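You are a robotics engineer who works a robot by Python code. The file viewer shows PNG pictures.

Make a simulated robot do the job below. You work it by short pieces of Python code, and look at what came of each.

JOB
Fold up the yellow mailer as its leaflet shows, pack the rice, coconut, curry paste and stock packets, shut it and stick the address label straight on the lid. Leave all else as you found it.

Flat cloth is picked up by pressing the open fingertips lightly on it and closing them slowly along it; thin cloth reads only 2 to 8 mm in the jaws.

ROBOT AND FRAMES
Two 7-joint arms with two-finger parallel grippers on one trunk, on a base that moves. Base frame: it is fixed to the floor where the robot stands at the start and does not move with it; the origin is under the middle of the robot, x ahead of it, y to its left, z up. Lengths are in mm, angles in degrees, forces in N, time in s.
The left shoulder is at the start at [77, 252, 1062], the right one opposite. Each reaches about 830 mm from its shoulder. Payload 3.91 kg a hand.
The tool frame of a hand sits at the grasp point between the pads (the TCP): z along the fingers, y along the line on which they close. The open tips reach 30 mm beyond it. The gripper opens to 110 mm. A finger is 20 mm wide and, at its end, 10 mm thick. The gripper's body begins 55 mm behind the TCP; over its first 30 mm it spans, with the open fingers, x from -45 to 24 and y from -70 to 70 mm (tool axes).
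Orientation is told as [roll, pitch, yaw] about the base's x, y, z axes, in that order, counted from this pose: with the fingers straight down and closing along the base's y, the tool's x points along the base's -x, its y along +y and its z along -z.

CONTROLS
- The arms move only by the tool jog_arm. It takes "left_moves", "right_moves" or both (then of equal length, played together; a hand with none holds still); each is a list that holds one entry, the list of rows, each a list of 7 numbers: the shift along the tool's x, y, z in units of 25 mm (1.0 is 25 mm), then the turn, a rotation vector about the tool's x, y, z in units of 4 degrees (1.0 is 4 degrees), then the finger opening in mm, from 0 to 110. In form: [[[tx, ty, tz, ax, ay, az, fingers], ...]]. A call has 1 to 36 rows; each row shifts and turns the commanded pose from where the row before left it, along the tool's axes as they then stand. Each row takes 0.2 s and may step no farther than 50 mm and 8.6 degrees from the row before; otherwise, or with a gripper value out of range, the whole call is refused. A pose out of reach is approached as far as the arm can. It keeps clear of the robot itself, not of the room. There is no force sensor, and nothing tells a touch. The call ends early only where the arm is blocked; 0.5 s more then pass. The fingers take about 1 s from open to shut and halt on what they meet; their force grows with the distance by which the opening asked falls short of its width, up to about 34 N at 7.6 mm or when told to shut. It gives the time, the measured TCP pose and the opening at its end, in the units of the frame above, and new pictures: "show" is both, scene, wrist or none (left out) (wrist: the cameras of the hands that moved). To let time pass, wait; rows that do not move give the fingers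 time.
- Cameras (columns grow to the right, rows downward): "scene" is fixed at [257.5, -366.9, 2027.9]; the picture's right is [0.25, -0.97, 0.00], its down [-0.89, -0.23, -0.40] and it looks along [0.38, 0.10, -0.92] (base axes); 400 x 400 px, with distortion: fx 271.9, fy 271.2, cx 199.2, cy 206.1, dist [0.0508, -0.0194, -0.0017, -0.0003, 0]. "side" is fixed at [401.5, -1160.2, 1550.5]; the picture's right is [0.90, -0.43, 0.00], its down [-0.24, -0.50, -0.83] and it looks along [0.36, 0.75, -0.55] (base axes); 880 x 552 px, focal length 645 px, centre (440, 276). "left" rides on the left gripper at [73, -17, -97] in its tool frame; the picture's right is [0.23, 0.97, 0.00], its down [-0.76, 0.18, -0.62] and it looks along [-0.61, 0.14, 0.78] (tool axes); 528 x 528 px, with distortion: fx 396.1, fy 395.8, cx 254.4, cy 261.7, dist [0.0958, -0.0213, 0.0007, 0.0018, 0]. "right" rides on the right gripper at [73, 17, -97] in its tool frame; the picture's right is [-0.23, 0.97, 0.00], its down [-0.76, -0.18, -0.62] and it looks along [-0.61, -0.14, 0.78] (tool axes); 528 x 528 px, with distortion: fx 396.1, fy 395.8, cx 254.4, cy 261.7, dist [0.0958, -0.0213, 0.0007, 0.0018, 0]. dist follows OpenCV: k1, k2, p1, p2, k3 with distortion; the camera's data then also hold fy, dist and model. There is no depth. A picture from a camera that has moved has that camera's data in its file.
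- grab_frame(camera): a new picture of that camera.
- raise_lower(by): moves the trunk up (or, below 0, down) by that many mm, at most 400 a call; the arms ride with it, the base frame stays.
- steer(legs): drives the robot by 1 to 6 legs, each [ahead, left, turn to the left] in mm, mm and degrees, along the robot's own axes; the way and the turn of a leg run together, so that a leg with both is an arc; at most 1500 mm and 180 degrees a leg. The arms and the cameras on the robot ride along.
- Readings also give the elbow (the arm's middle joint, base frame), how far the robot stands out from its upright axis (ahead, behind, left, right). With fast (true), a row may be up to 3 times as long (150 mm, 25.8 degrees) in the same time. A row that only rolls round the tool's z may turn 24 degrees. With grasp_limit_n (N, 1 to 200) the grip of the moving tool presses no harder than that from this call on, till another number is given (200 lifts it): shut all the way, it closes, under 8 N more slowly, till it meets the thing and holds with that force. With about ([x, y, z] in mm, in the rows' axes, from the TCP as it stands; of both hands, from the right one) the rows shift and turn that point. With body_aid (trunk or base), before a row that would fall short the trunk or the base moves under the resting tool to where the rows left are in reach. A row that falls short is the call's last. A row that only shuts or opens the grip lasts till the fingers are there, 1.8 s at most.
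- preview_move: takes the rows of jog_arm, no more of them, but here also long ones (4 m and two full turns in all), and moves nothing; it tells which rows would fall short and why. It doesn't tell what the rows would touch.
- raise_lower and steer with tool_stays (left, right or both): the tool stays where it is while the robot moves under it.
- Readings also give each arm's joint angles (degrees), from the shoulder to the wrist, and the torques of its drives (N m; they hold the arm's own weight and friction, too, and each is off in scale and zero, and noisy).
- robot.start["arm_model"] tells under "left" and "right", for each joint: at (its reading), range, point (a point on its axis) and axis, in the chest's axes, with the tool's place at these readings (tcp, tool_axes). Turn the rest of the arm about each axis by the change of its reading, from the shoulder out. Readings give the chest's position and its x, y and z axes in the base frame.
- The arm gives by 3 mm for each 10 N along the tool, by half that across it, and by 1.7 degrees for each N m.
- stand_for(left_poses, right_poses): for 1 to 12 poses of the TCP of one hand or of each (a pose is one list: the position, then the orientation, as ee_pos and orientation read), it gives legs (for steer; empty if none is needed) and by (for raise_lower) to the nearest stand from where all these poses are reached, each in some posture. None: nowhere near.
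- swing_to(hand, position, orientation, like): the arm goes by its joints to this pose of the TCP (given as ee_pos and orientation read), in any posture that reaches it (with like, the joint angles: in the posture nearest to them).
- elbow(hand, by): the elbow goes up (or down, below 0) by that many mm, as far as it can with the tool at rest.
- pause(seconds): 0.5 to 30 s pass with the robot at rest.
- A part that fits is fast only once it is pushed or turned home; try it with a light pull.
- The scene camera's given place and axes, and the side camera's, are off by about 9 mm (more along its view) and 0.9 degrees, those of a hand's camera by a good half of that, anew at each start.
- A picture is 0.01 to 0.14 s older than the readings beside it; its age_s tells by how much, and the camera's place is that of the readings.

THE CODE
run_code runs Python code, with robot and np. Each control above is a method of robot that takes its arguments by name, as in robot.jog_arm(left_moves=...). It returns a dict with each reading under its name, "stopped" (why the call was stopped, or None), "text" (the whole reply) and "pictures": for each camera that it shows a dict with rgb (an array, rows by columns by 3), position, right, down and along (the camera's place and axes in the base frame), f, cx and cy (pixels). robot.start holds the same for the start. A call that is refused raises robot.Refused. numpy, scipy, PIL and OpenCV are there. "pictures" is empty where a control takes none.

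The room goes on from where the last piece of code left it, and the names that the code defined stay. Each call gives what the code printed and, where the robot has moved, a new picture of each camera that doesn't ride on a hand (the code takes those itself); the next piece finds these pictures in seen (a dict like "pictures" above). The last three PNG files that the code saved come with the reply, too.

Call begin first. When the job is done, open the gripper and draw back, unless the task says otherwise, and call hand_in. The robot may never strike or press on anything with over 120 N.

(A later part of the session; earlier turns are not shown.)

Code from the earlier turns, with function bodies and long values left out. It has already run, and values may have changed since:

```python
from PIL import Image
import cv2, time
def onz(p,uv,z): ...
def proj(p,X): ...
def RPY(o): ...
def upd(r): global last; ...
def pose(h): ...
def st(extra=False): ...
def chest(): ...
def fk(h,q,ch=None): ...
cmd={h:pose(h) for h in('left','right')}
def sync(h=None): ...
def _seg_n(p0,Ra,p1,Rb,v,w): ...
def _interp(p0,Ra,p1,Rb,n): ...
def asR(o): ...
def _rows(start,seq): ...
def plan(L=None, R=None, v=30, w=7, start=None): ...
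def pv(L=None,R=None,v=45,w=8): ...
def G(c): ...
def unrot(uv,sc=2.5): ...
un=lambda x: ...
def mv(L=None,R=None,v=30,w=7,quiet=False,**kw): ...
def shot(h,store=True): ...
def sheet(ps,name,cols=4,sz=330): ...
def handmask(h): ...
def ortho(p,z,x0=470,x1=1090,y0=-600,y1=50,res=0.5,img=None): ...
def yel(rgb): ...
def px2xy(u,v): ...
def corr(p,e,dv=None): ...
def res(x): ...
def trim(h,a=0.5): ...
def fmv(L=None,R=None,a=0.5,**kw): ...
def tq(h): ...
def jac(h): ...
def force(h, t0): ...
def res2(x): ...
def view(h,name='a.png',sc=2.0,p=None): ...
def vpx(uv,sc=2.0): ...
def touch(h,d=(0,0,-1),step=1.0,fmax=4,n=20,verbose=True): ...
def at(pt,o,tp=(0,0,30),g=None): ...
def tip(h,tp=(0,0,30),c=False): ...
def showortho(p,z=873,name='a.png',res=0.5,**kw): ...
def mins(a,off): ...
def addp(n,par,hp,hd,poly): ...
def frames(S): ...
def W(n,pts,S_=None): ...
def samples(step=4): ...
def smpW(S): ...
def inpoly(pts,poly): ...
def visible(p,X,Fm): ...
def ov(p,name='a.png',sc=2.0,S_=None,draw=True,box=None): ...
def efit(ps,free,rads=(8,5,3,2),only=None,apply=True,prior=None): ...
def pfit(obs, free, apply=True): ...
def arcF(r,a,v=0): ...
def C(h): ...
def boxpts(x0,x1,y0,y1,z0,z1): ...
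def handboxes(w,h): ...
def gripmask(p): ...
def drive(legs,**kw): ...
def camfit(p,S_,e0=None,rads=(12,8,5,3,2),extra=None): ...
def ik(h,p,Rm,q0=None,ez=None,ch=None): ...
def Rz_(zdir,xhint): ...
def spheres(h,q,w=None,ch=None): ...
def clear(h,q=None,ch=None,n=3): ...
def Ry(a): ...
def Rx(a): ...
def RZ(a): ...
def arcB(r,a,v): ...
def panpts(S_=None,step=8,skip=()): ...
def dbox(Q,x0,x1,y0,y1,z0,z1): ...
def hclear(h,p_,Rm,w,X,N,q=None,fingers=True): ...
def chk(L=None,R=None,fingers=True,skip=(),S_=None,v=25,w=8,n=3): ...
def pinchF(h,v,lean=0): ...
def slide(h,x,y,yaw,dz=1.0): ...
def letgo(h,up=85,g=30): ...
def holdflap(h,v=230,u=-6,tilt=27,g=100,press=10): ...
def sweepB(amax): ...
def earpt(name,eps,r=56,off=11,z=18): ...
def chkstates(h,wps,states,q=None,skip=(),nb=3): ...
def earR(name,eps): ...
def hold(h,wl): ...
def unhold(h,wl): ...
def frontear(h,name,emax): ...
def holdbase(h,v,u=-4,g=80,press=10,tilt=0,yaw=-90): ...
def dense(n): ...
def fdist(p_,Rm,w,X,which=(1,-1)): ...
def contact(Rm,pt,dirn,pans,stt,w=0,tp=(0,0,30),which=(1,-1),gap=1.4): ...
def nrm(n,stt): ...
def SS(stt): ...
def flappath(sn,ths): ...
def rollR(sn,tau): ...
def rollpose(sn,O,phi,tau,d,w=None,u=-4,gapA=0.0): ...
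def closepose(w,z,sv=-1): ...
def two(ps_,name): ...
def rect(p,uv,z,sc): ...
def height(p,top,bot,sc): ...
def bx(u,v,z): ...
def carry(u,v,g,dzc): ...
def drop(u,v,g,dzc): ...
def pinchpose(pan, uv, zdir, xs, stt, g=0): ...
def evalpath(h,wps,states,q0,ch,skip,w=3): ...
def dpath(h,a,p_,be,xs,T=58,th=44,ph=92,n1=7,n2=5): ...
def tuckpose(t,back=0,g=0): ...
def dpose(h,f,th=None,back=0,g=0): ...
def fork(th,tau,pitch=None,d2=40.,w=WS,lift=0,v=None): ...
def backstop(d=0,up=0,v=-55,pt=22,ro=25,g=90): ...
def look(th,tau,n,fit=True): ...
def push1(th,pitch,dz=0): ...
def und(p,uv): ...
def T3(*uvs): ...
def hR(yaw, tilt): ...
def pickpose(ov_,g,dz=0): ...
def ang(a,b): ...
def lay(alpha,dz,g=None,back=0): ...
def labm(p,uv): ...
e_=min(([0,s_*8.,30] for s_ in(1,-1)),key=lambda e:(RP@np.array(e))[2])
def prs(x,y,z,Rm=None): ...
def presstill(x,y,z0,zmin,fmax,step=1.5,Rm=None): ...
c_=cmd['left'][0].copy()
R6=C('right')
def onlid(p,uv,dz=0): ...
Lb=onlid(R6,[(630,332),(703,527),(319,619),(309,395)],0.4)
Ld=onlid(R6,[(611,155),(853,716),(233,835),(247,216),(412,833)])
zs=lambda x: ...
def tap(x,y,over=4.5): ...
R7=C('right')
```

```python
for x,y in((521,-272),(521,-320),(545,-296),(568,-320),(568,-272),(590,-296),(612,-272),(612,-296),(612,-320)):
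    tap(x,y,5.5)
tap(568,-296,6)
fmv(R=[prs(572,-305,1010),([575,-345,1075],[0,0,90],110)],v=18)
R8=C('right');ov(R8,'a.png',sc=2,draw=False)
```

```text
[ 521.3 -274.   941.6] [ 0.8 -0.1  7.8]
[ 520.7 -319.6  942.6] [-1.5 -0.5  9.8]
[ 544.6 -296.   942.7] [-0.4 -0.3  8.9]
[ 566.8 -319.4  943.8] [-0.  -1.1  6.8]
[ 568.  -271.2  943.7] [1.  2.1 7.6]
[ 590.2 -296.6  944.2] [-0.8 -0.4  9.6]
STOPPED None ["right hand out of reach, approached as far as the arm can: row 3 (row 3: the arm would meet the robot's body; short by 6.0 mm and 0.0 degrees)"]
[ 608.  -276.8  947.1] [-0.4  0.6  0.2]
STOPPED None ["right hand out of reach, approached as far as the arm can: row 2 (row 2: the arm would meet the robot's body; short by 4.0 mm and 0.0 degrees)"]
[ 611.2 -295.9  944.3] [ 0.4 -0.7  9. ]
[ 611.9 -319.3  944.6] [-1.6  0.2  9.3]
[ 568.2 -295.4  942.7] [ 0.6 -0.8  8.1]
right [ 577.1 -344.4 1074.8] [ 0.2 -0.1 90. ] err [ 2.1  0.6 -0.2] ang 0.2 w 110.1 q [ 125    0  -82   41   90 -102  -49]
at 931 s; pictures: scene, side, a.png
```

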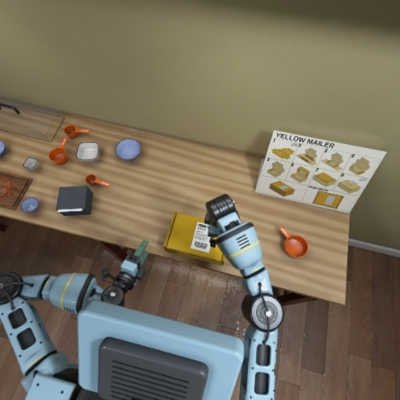

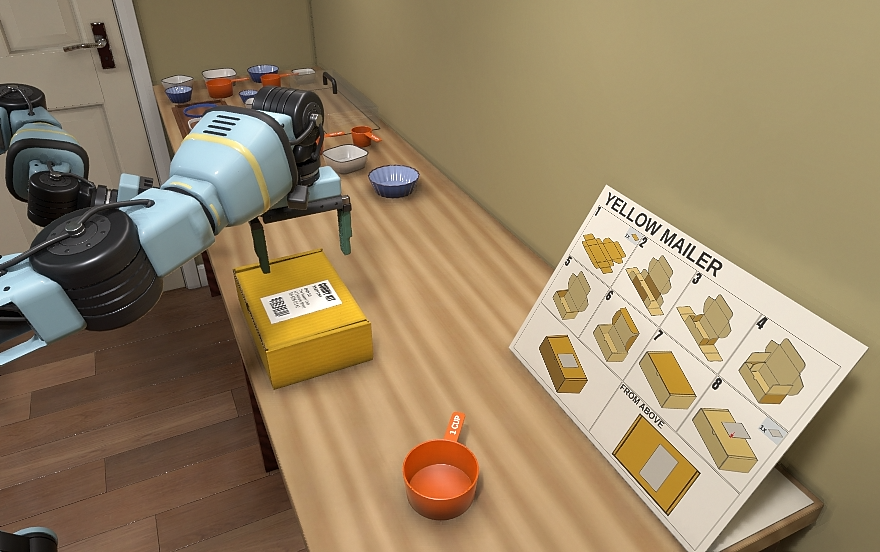

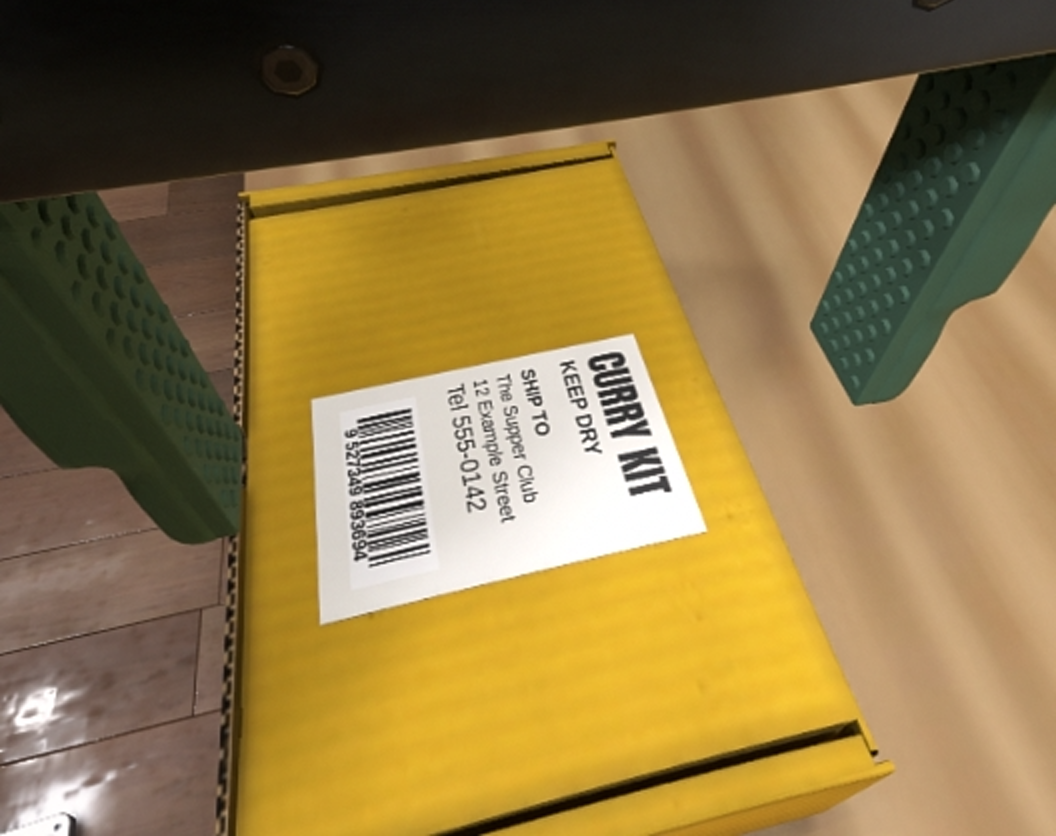

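```python
fmv(L=([430,0,1060],),quiet=True)
drive([[40,45,0]])
fmv(R=prs(612,-272,985),v=18,quiet=True)
for x,y in((612,-272),(612,-320),(521,-320),(521,-272),(566,-296)):
    tap(x,y,8.5)
fmv(R=[prs(572,-305,1010),([575,-345,1075],[0,0,90],110)],v=18)
R8=C('right');ov(R8,'a.png',sc=2,draw=False)
```

```text
STOPPED None ['left hand out of reach, approached as far as the arm can: row 1 (row 1: joint 4 at its end (1 is at the shoulder); short by 27.0 mm and 0.0 degrees)']
None [-21.2, -251.4, -0.4]
[ 612.6 -271.5  943.7] [-0.6 -0.5 14.8]
[ 612.  -320.3  944.2] [-0.  -1.5 12.3]
[ 520.9 -320.4  941.2] [-1.6 -1.7 13.5]
[ 521.3 -273.3  942.8] [ 0.6  0.  14.7]
[ 567.8 -296.5  944. ] [-1.4 -2.1 16. ]
right [ 576.1 -345.  1074.8] [ 0.2 -0.3 89.9] err [ 1.1  0.  -0.2] ang 0.4 w 110.2 q [ 125   15  -81   66   94 -103  -38]
at 963 s; pictures: scene, side, a.png
```

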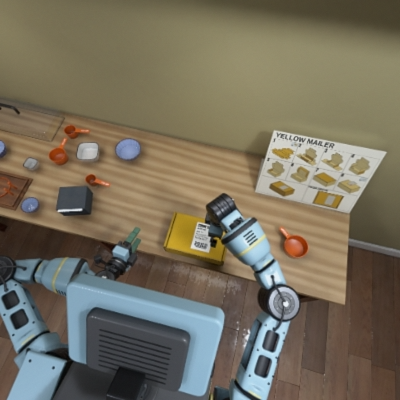

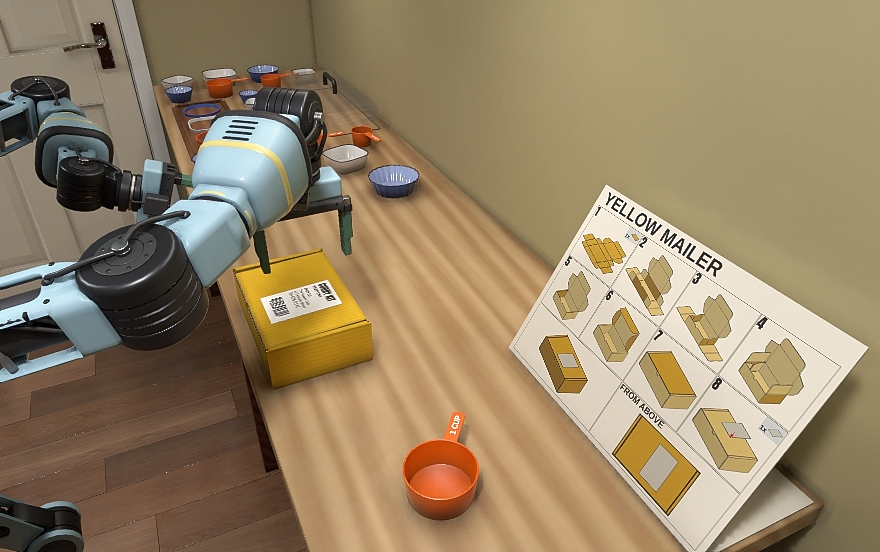

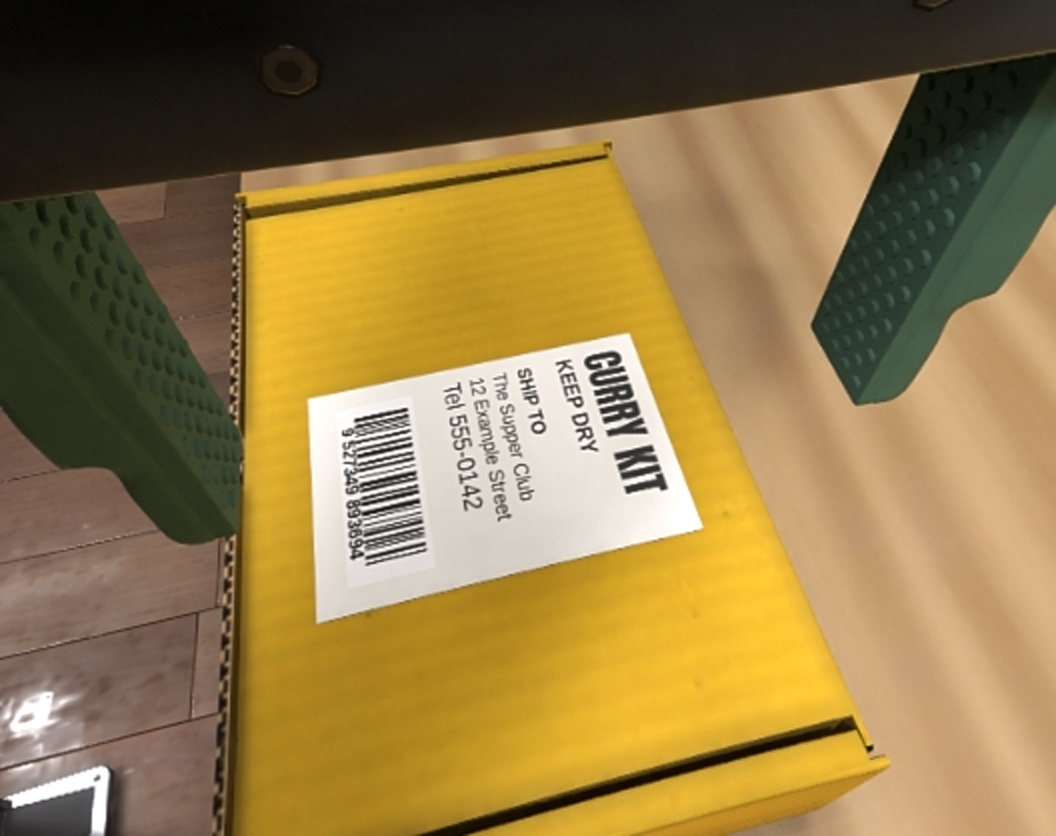

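```python
def lblfit(p):
    # sub-pixel place of the label and of the lid's edges, in an ortho view of the lid
    xs=np.arange(470,670,0.25);ys=np.arange(-410,-140,0.25);XX,YY=np.meshgrid(xs,ys,indexing='ij')
    uv_=proj(p,np.c_[XX.ravel(),YY.ravel(),946.3-(649-XX.ravel())*0.033]).reshape(*XX.shape,2).astype('f4')
    im=cv2.remap(p['rgb'],uv_[...,0],uv_[...,1],cv2.INTER_LINEAR)
    m=((im[...,2]>130)&(XX>500)&(XX<640)&(YY>-350)&(YY<-240)).astype('u1')
    cn=max(cv2.findContours(m,cv2.RETR_EXTERNAL,cv2.CHAIN_APPROX_NONE)[0],key=cv2.contourArea);(cy_,cx_),sz,an=cv2.minAreaRect(cn)
    yel=(im[...,0].astype(int)-im[...,2]>120)
    ed=[xs[np.where(yel[:,j])[0].max()] for j in(np.searchsorted(ys,-360),np.searchsorted(ys,-200))]
    print('label centre %.1f %.1f'%(470+cx_*.25,-410+cy_*.25),np.array(sz)*.25,'ang %.2f'%an,'hinge edge',ed,'gap %.2f'%(np.mean(ed)-470-cx_*.25));return im[::-1,::-1]
lblfit(R8)
fmv(R=prs(563,-296,985),v=18,quiet=True);fmv(R=prs(563,-296,zs(563)+8),v=10,quiet=True);mv(R=prs(563,-296,zs(563)+2.5),v=3,quiet=True);t0=tq('right')
mv(R=prs(563,-296,zs(563)-2.5),v=2,quiet=True);print(pose('right')[0],force('right',t0))
mv(R=prs(569,-296,zs(569)-2.5),v=1,quiet=True);print(pose('right')[0],force('right',t0))
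mv(R=prs(569,-296,zs(569)+10),v=4,quiet=True)
fmv(R=[prs(572,-305,1010),([575,-345,1075],[0,0,90],110)],v=18)
R9=C('right');Image.fromarray(np.ascontiguousarray(lblfit(R9))).save('a.png')
```

```text
label centre 569.1 -296.9 [ 76.6 115.5] ang 0.16 hinge edge [np.float64(647.5), np.float64(646.5)] gap 77.87
[ 566.8 -296.6  973.7] [ 0.3 -0.9  5. ]
[ 572.  -294.4  973.2] [-3.  -1.3  4.3]
right [ 575.2 -344.7 1075.2] [-0.2 -0.2 89.7] err [0.2 0.3 0.2] ang 0.4 w 109.7 q [ 122   15  -80   67   91 -103  -38]
label centre 572.1 -295.6 [115.8  76.8] ang 90.00 hinge edge [np.float64(650.75), np.float64(649.0)] gap 77.75
at 972 s; pictures: scene, side, a.png
```

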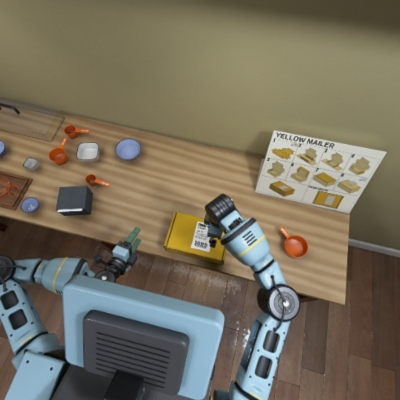

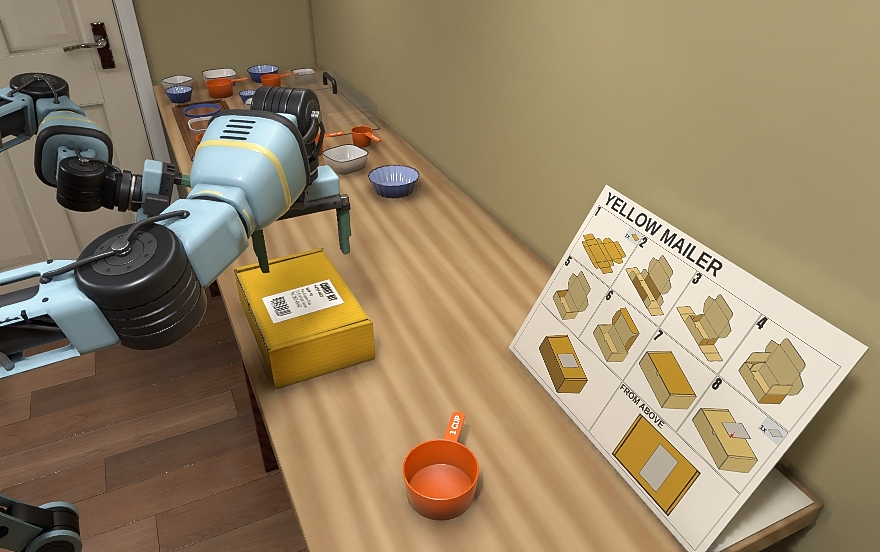

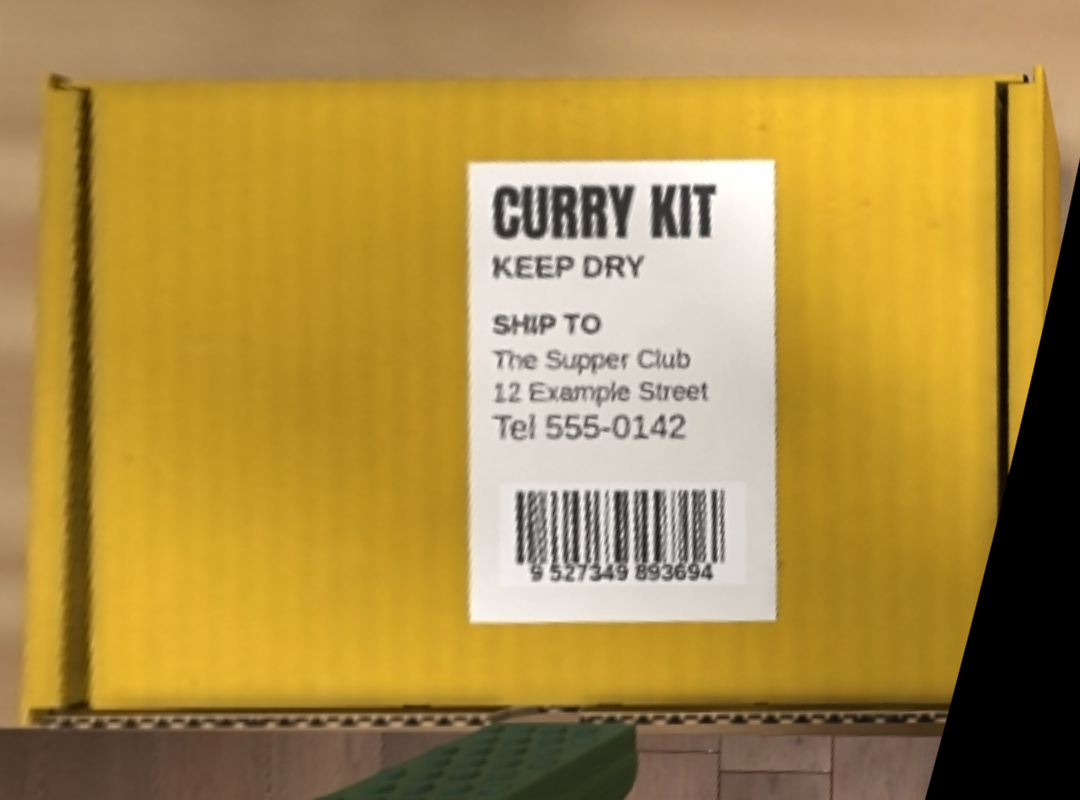

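```python
fmv(R=([500,-480,1130],[0,-10,45],110),L=(cmd['left'][0]+[10,0,30],None,110))
drive([[-220,0,0]])
upd(robot.pause(seconds=8))
sc_,sd_=C('scene'),C('side')
s0=robot.start['pictures']
Image.fromarray(np.vstack([cv2.resize(x[100:290],None,fx=3,fy=3,interpolation=cv2.INTER_CUBIC) for x in(s0['scene']['rgb'],sc_['rgb'])])).save('a.png')
Image.fromarray(np.vstack([s0['side']['rgb'],sd_['rgb']])).save('b.png')
ov(sd_,'c.png',sc=5,draw=False,box=(210,230,400,400));st()
```

```text
left [ 479.9  -57.3 1059.5] [ 69.8   0.  -97.1] err [-2.7 -1.1  0.3] ang 0.1 w 109.6 q [ 122   58 -100  143   17  -76    1]
right [ 500.3 -478.4 1130.4] [ 0.  -9.9 45. ] err [0.3 1.6 0.4] ang 0.1 w 109.7 q [ 128   45  -76   97  100 -101   10]
None [-237.1, -250.5, -0.2]
left [261.6, -55.7, 1060.8] [69.8, -0.1, -97.3] w 109.6 elb [25.5, 267.6, 1156.2]
right [280.3, -478.1, 1129.0] [0.0, -9.9, 45.0] w 109.7 elb [70.8, -718.5, 1200.8]
t 984.6 stopped None
at 985 s; pictures: scene, side, a.png, b.png, c.png
```

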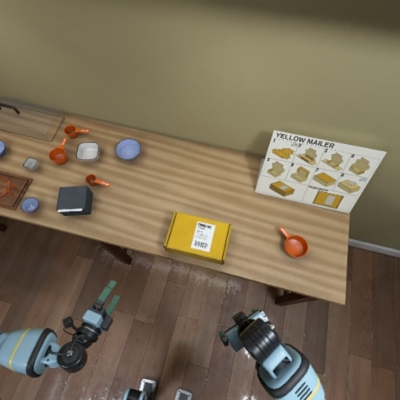

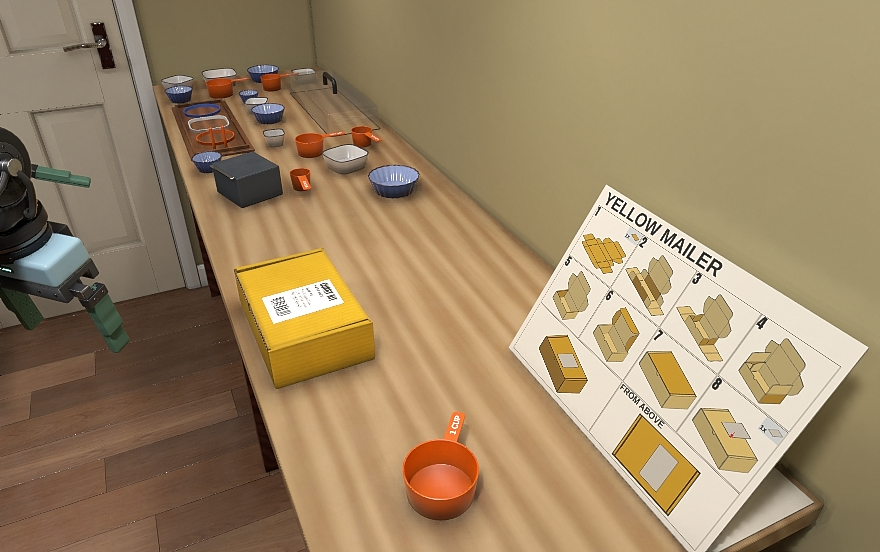

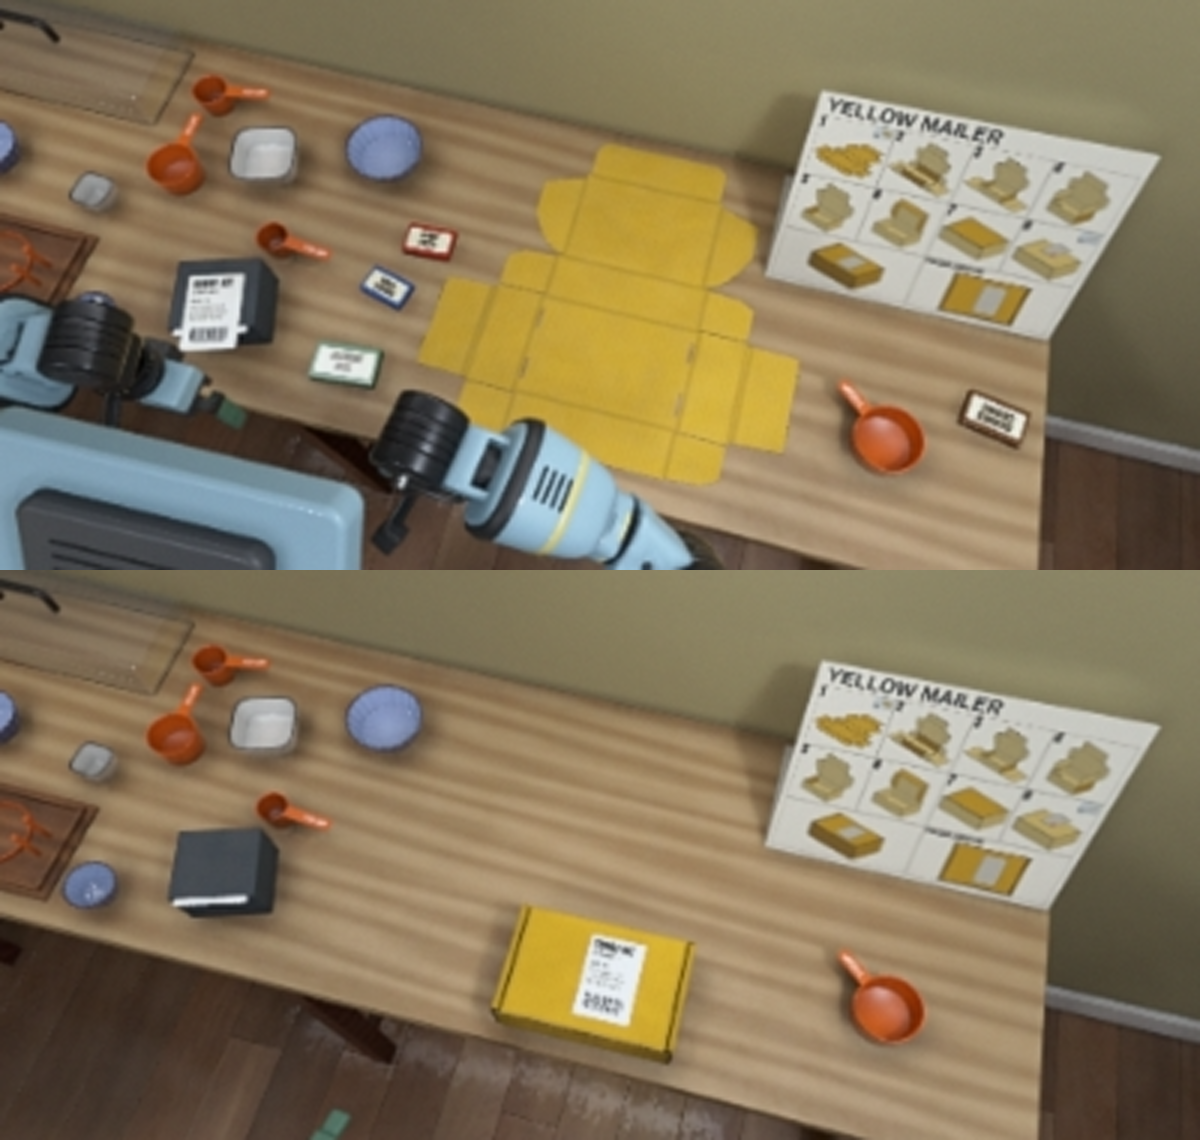

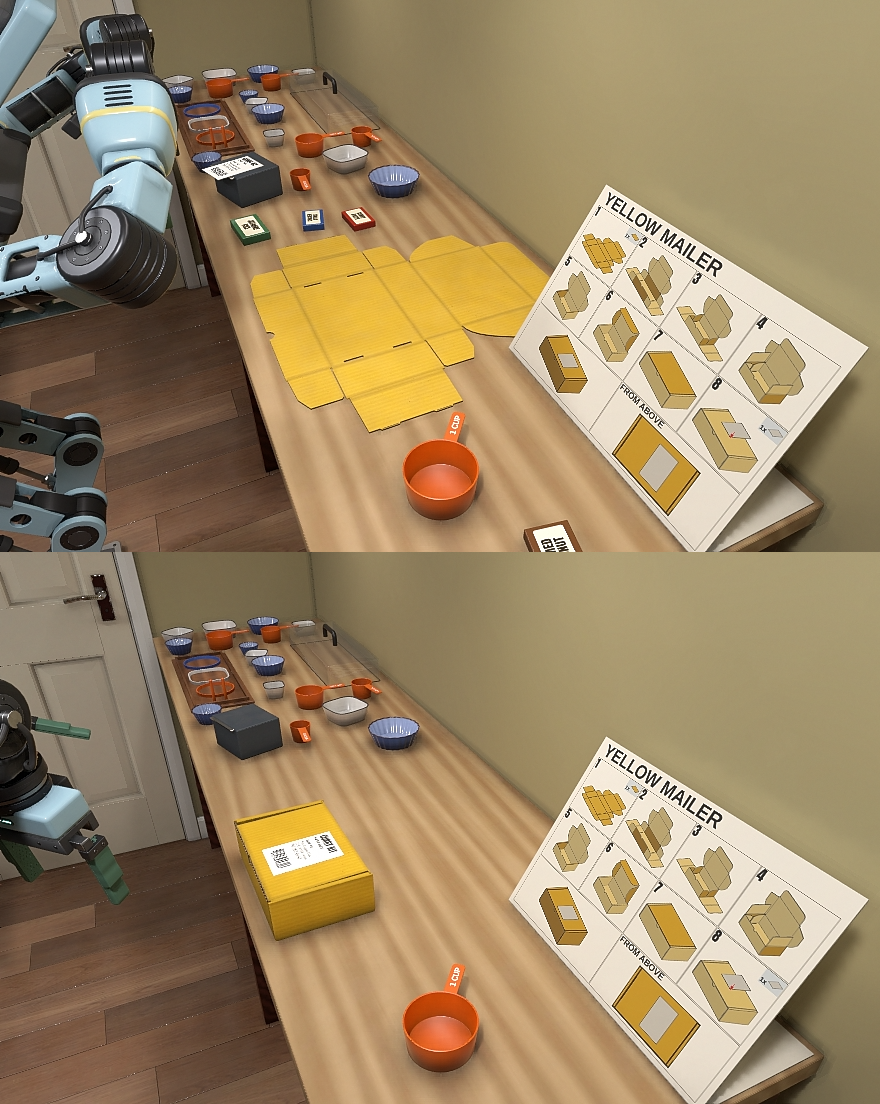

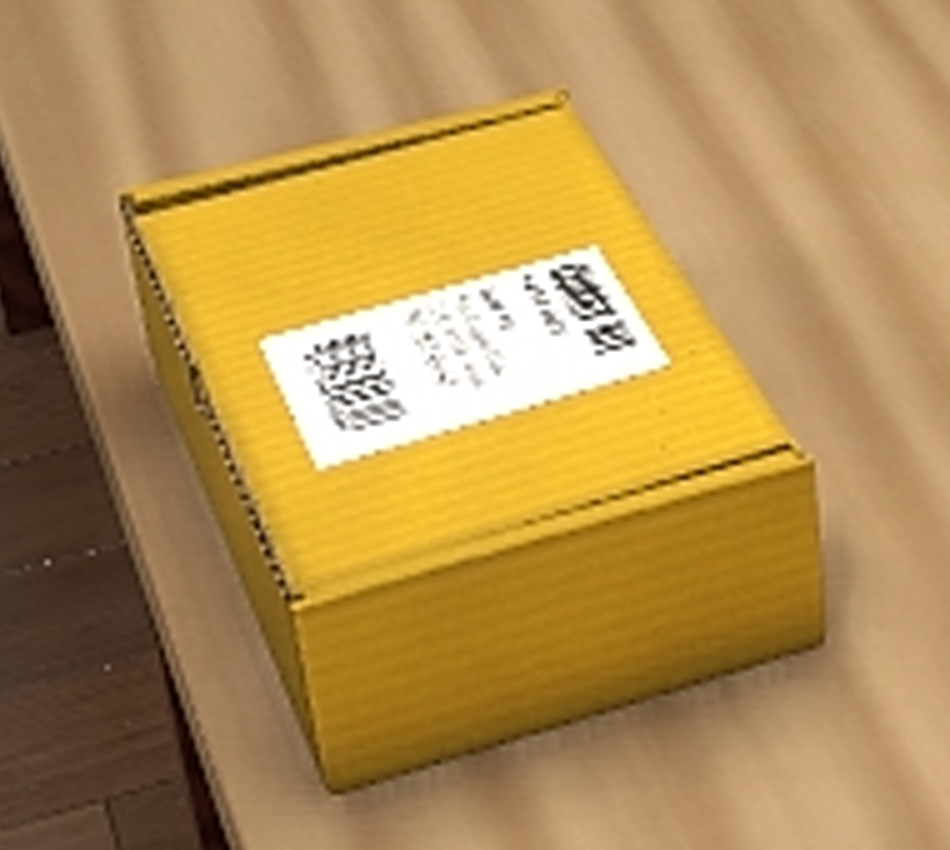

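Request:
hand_in()

```text
Handed in.
```

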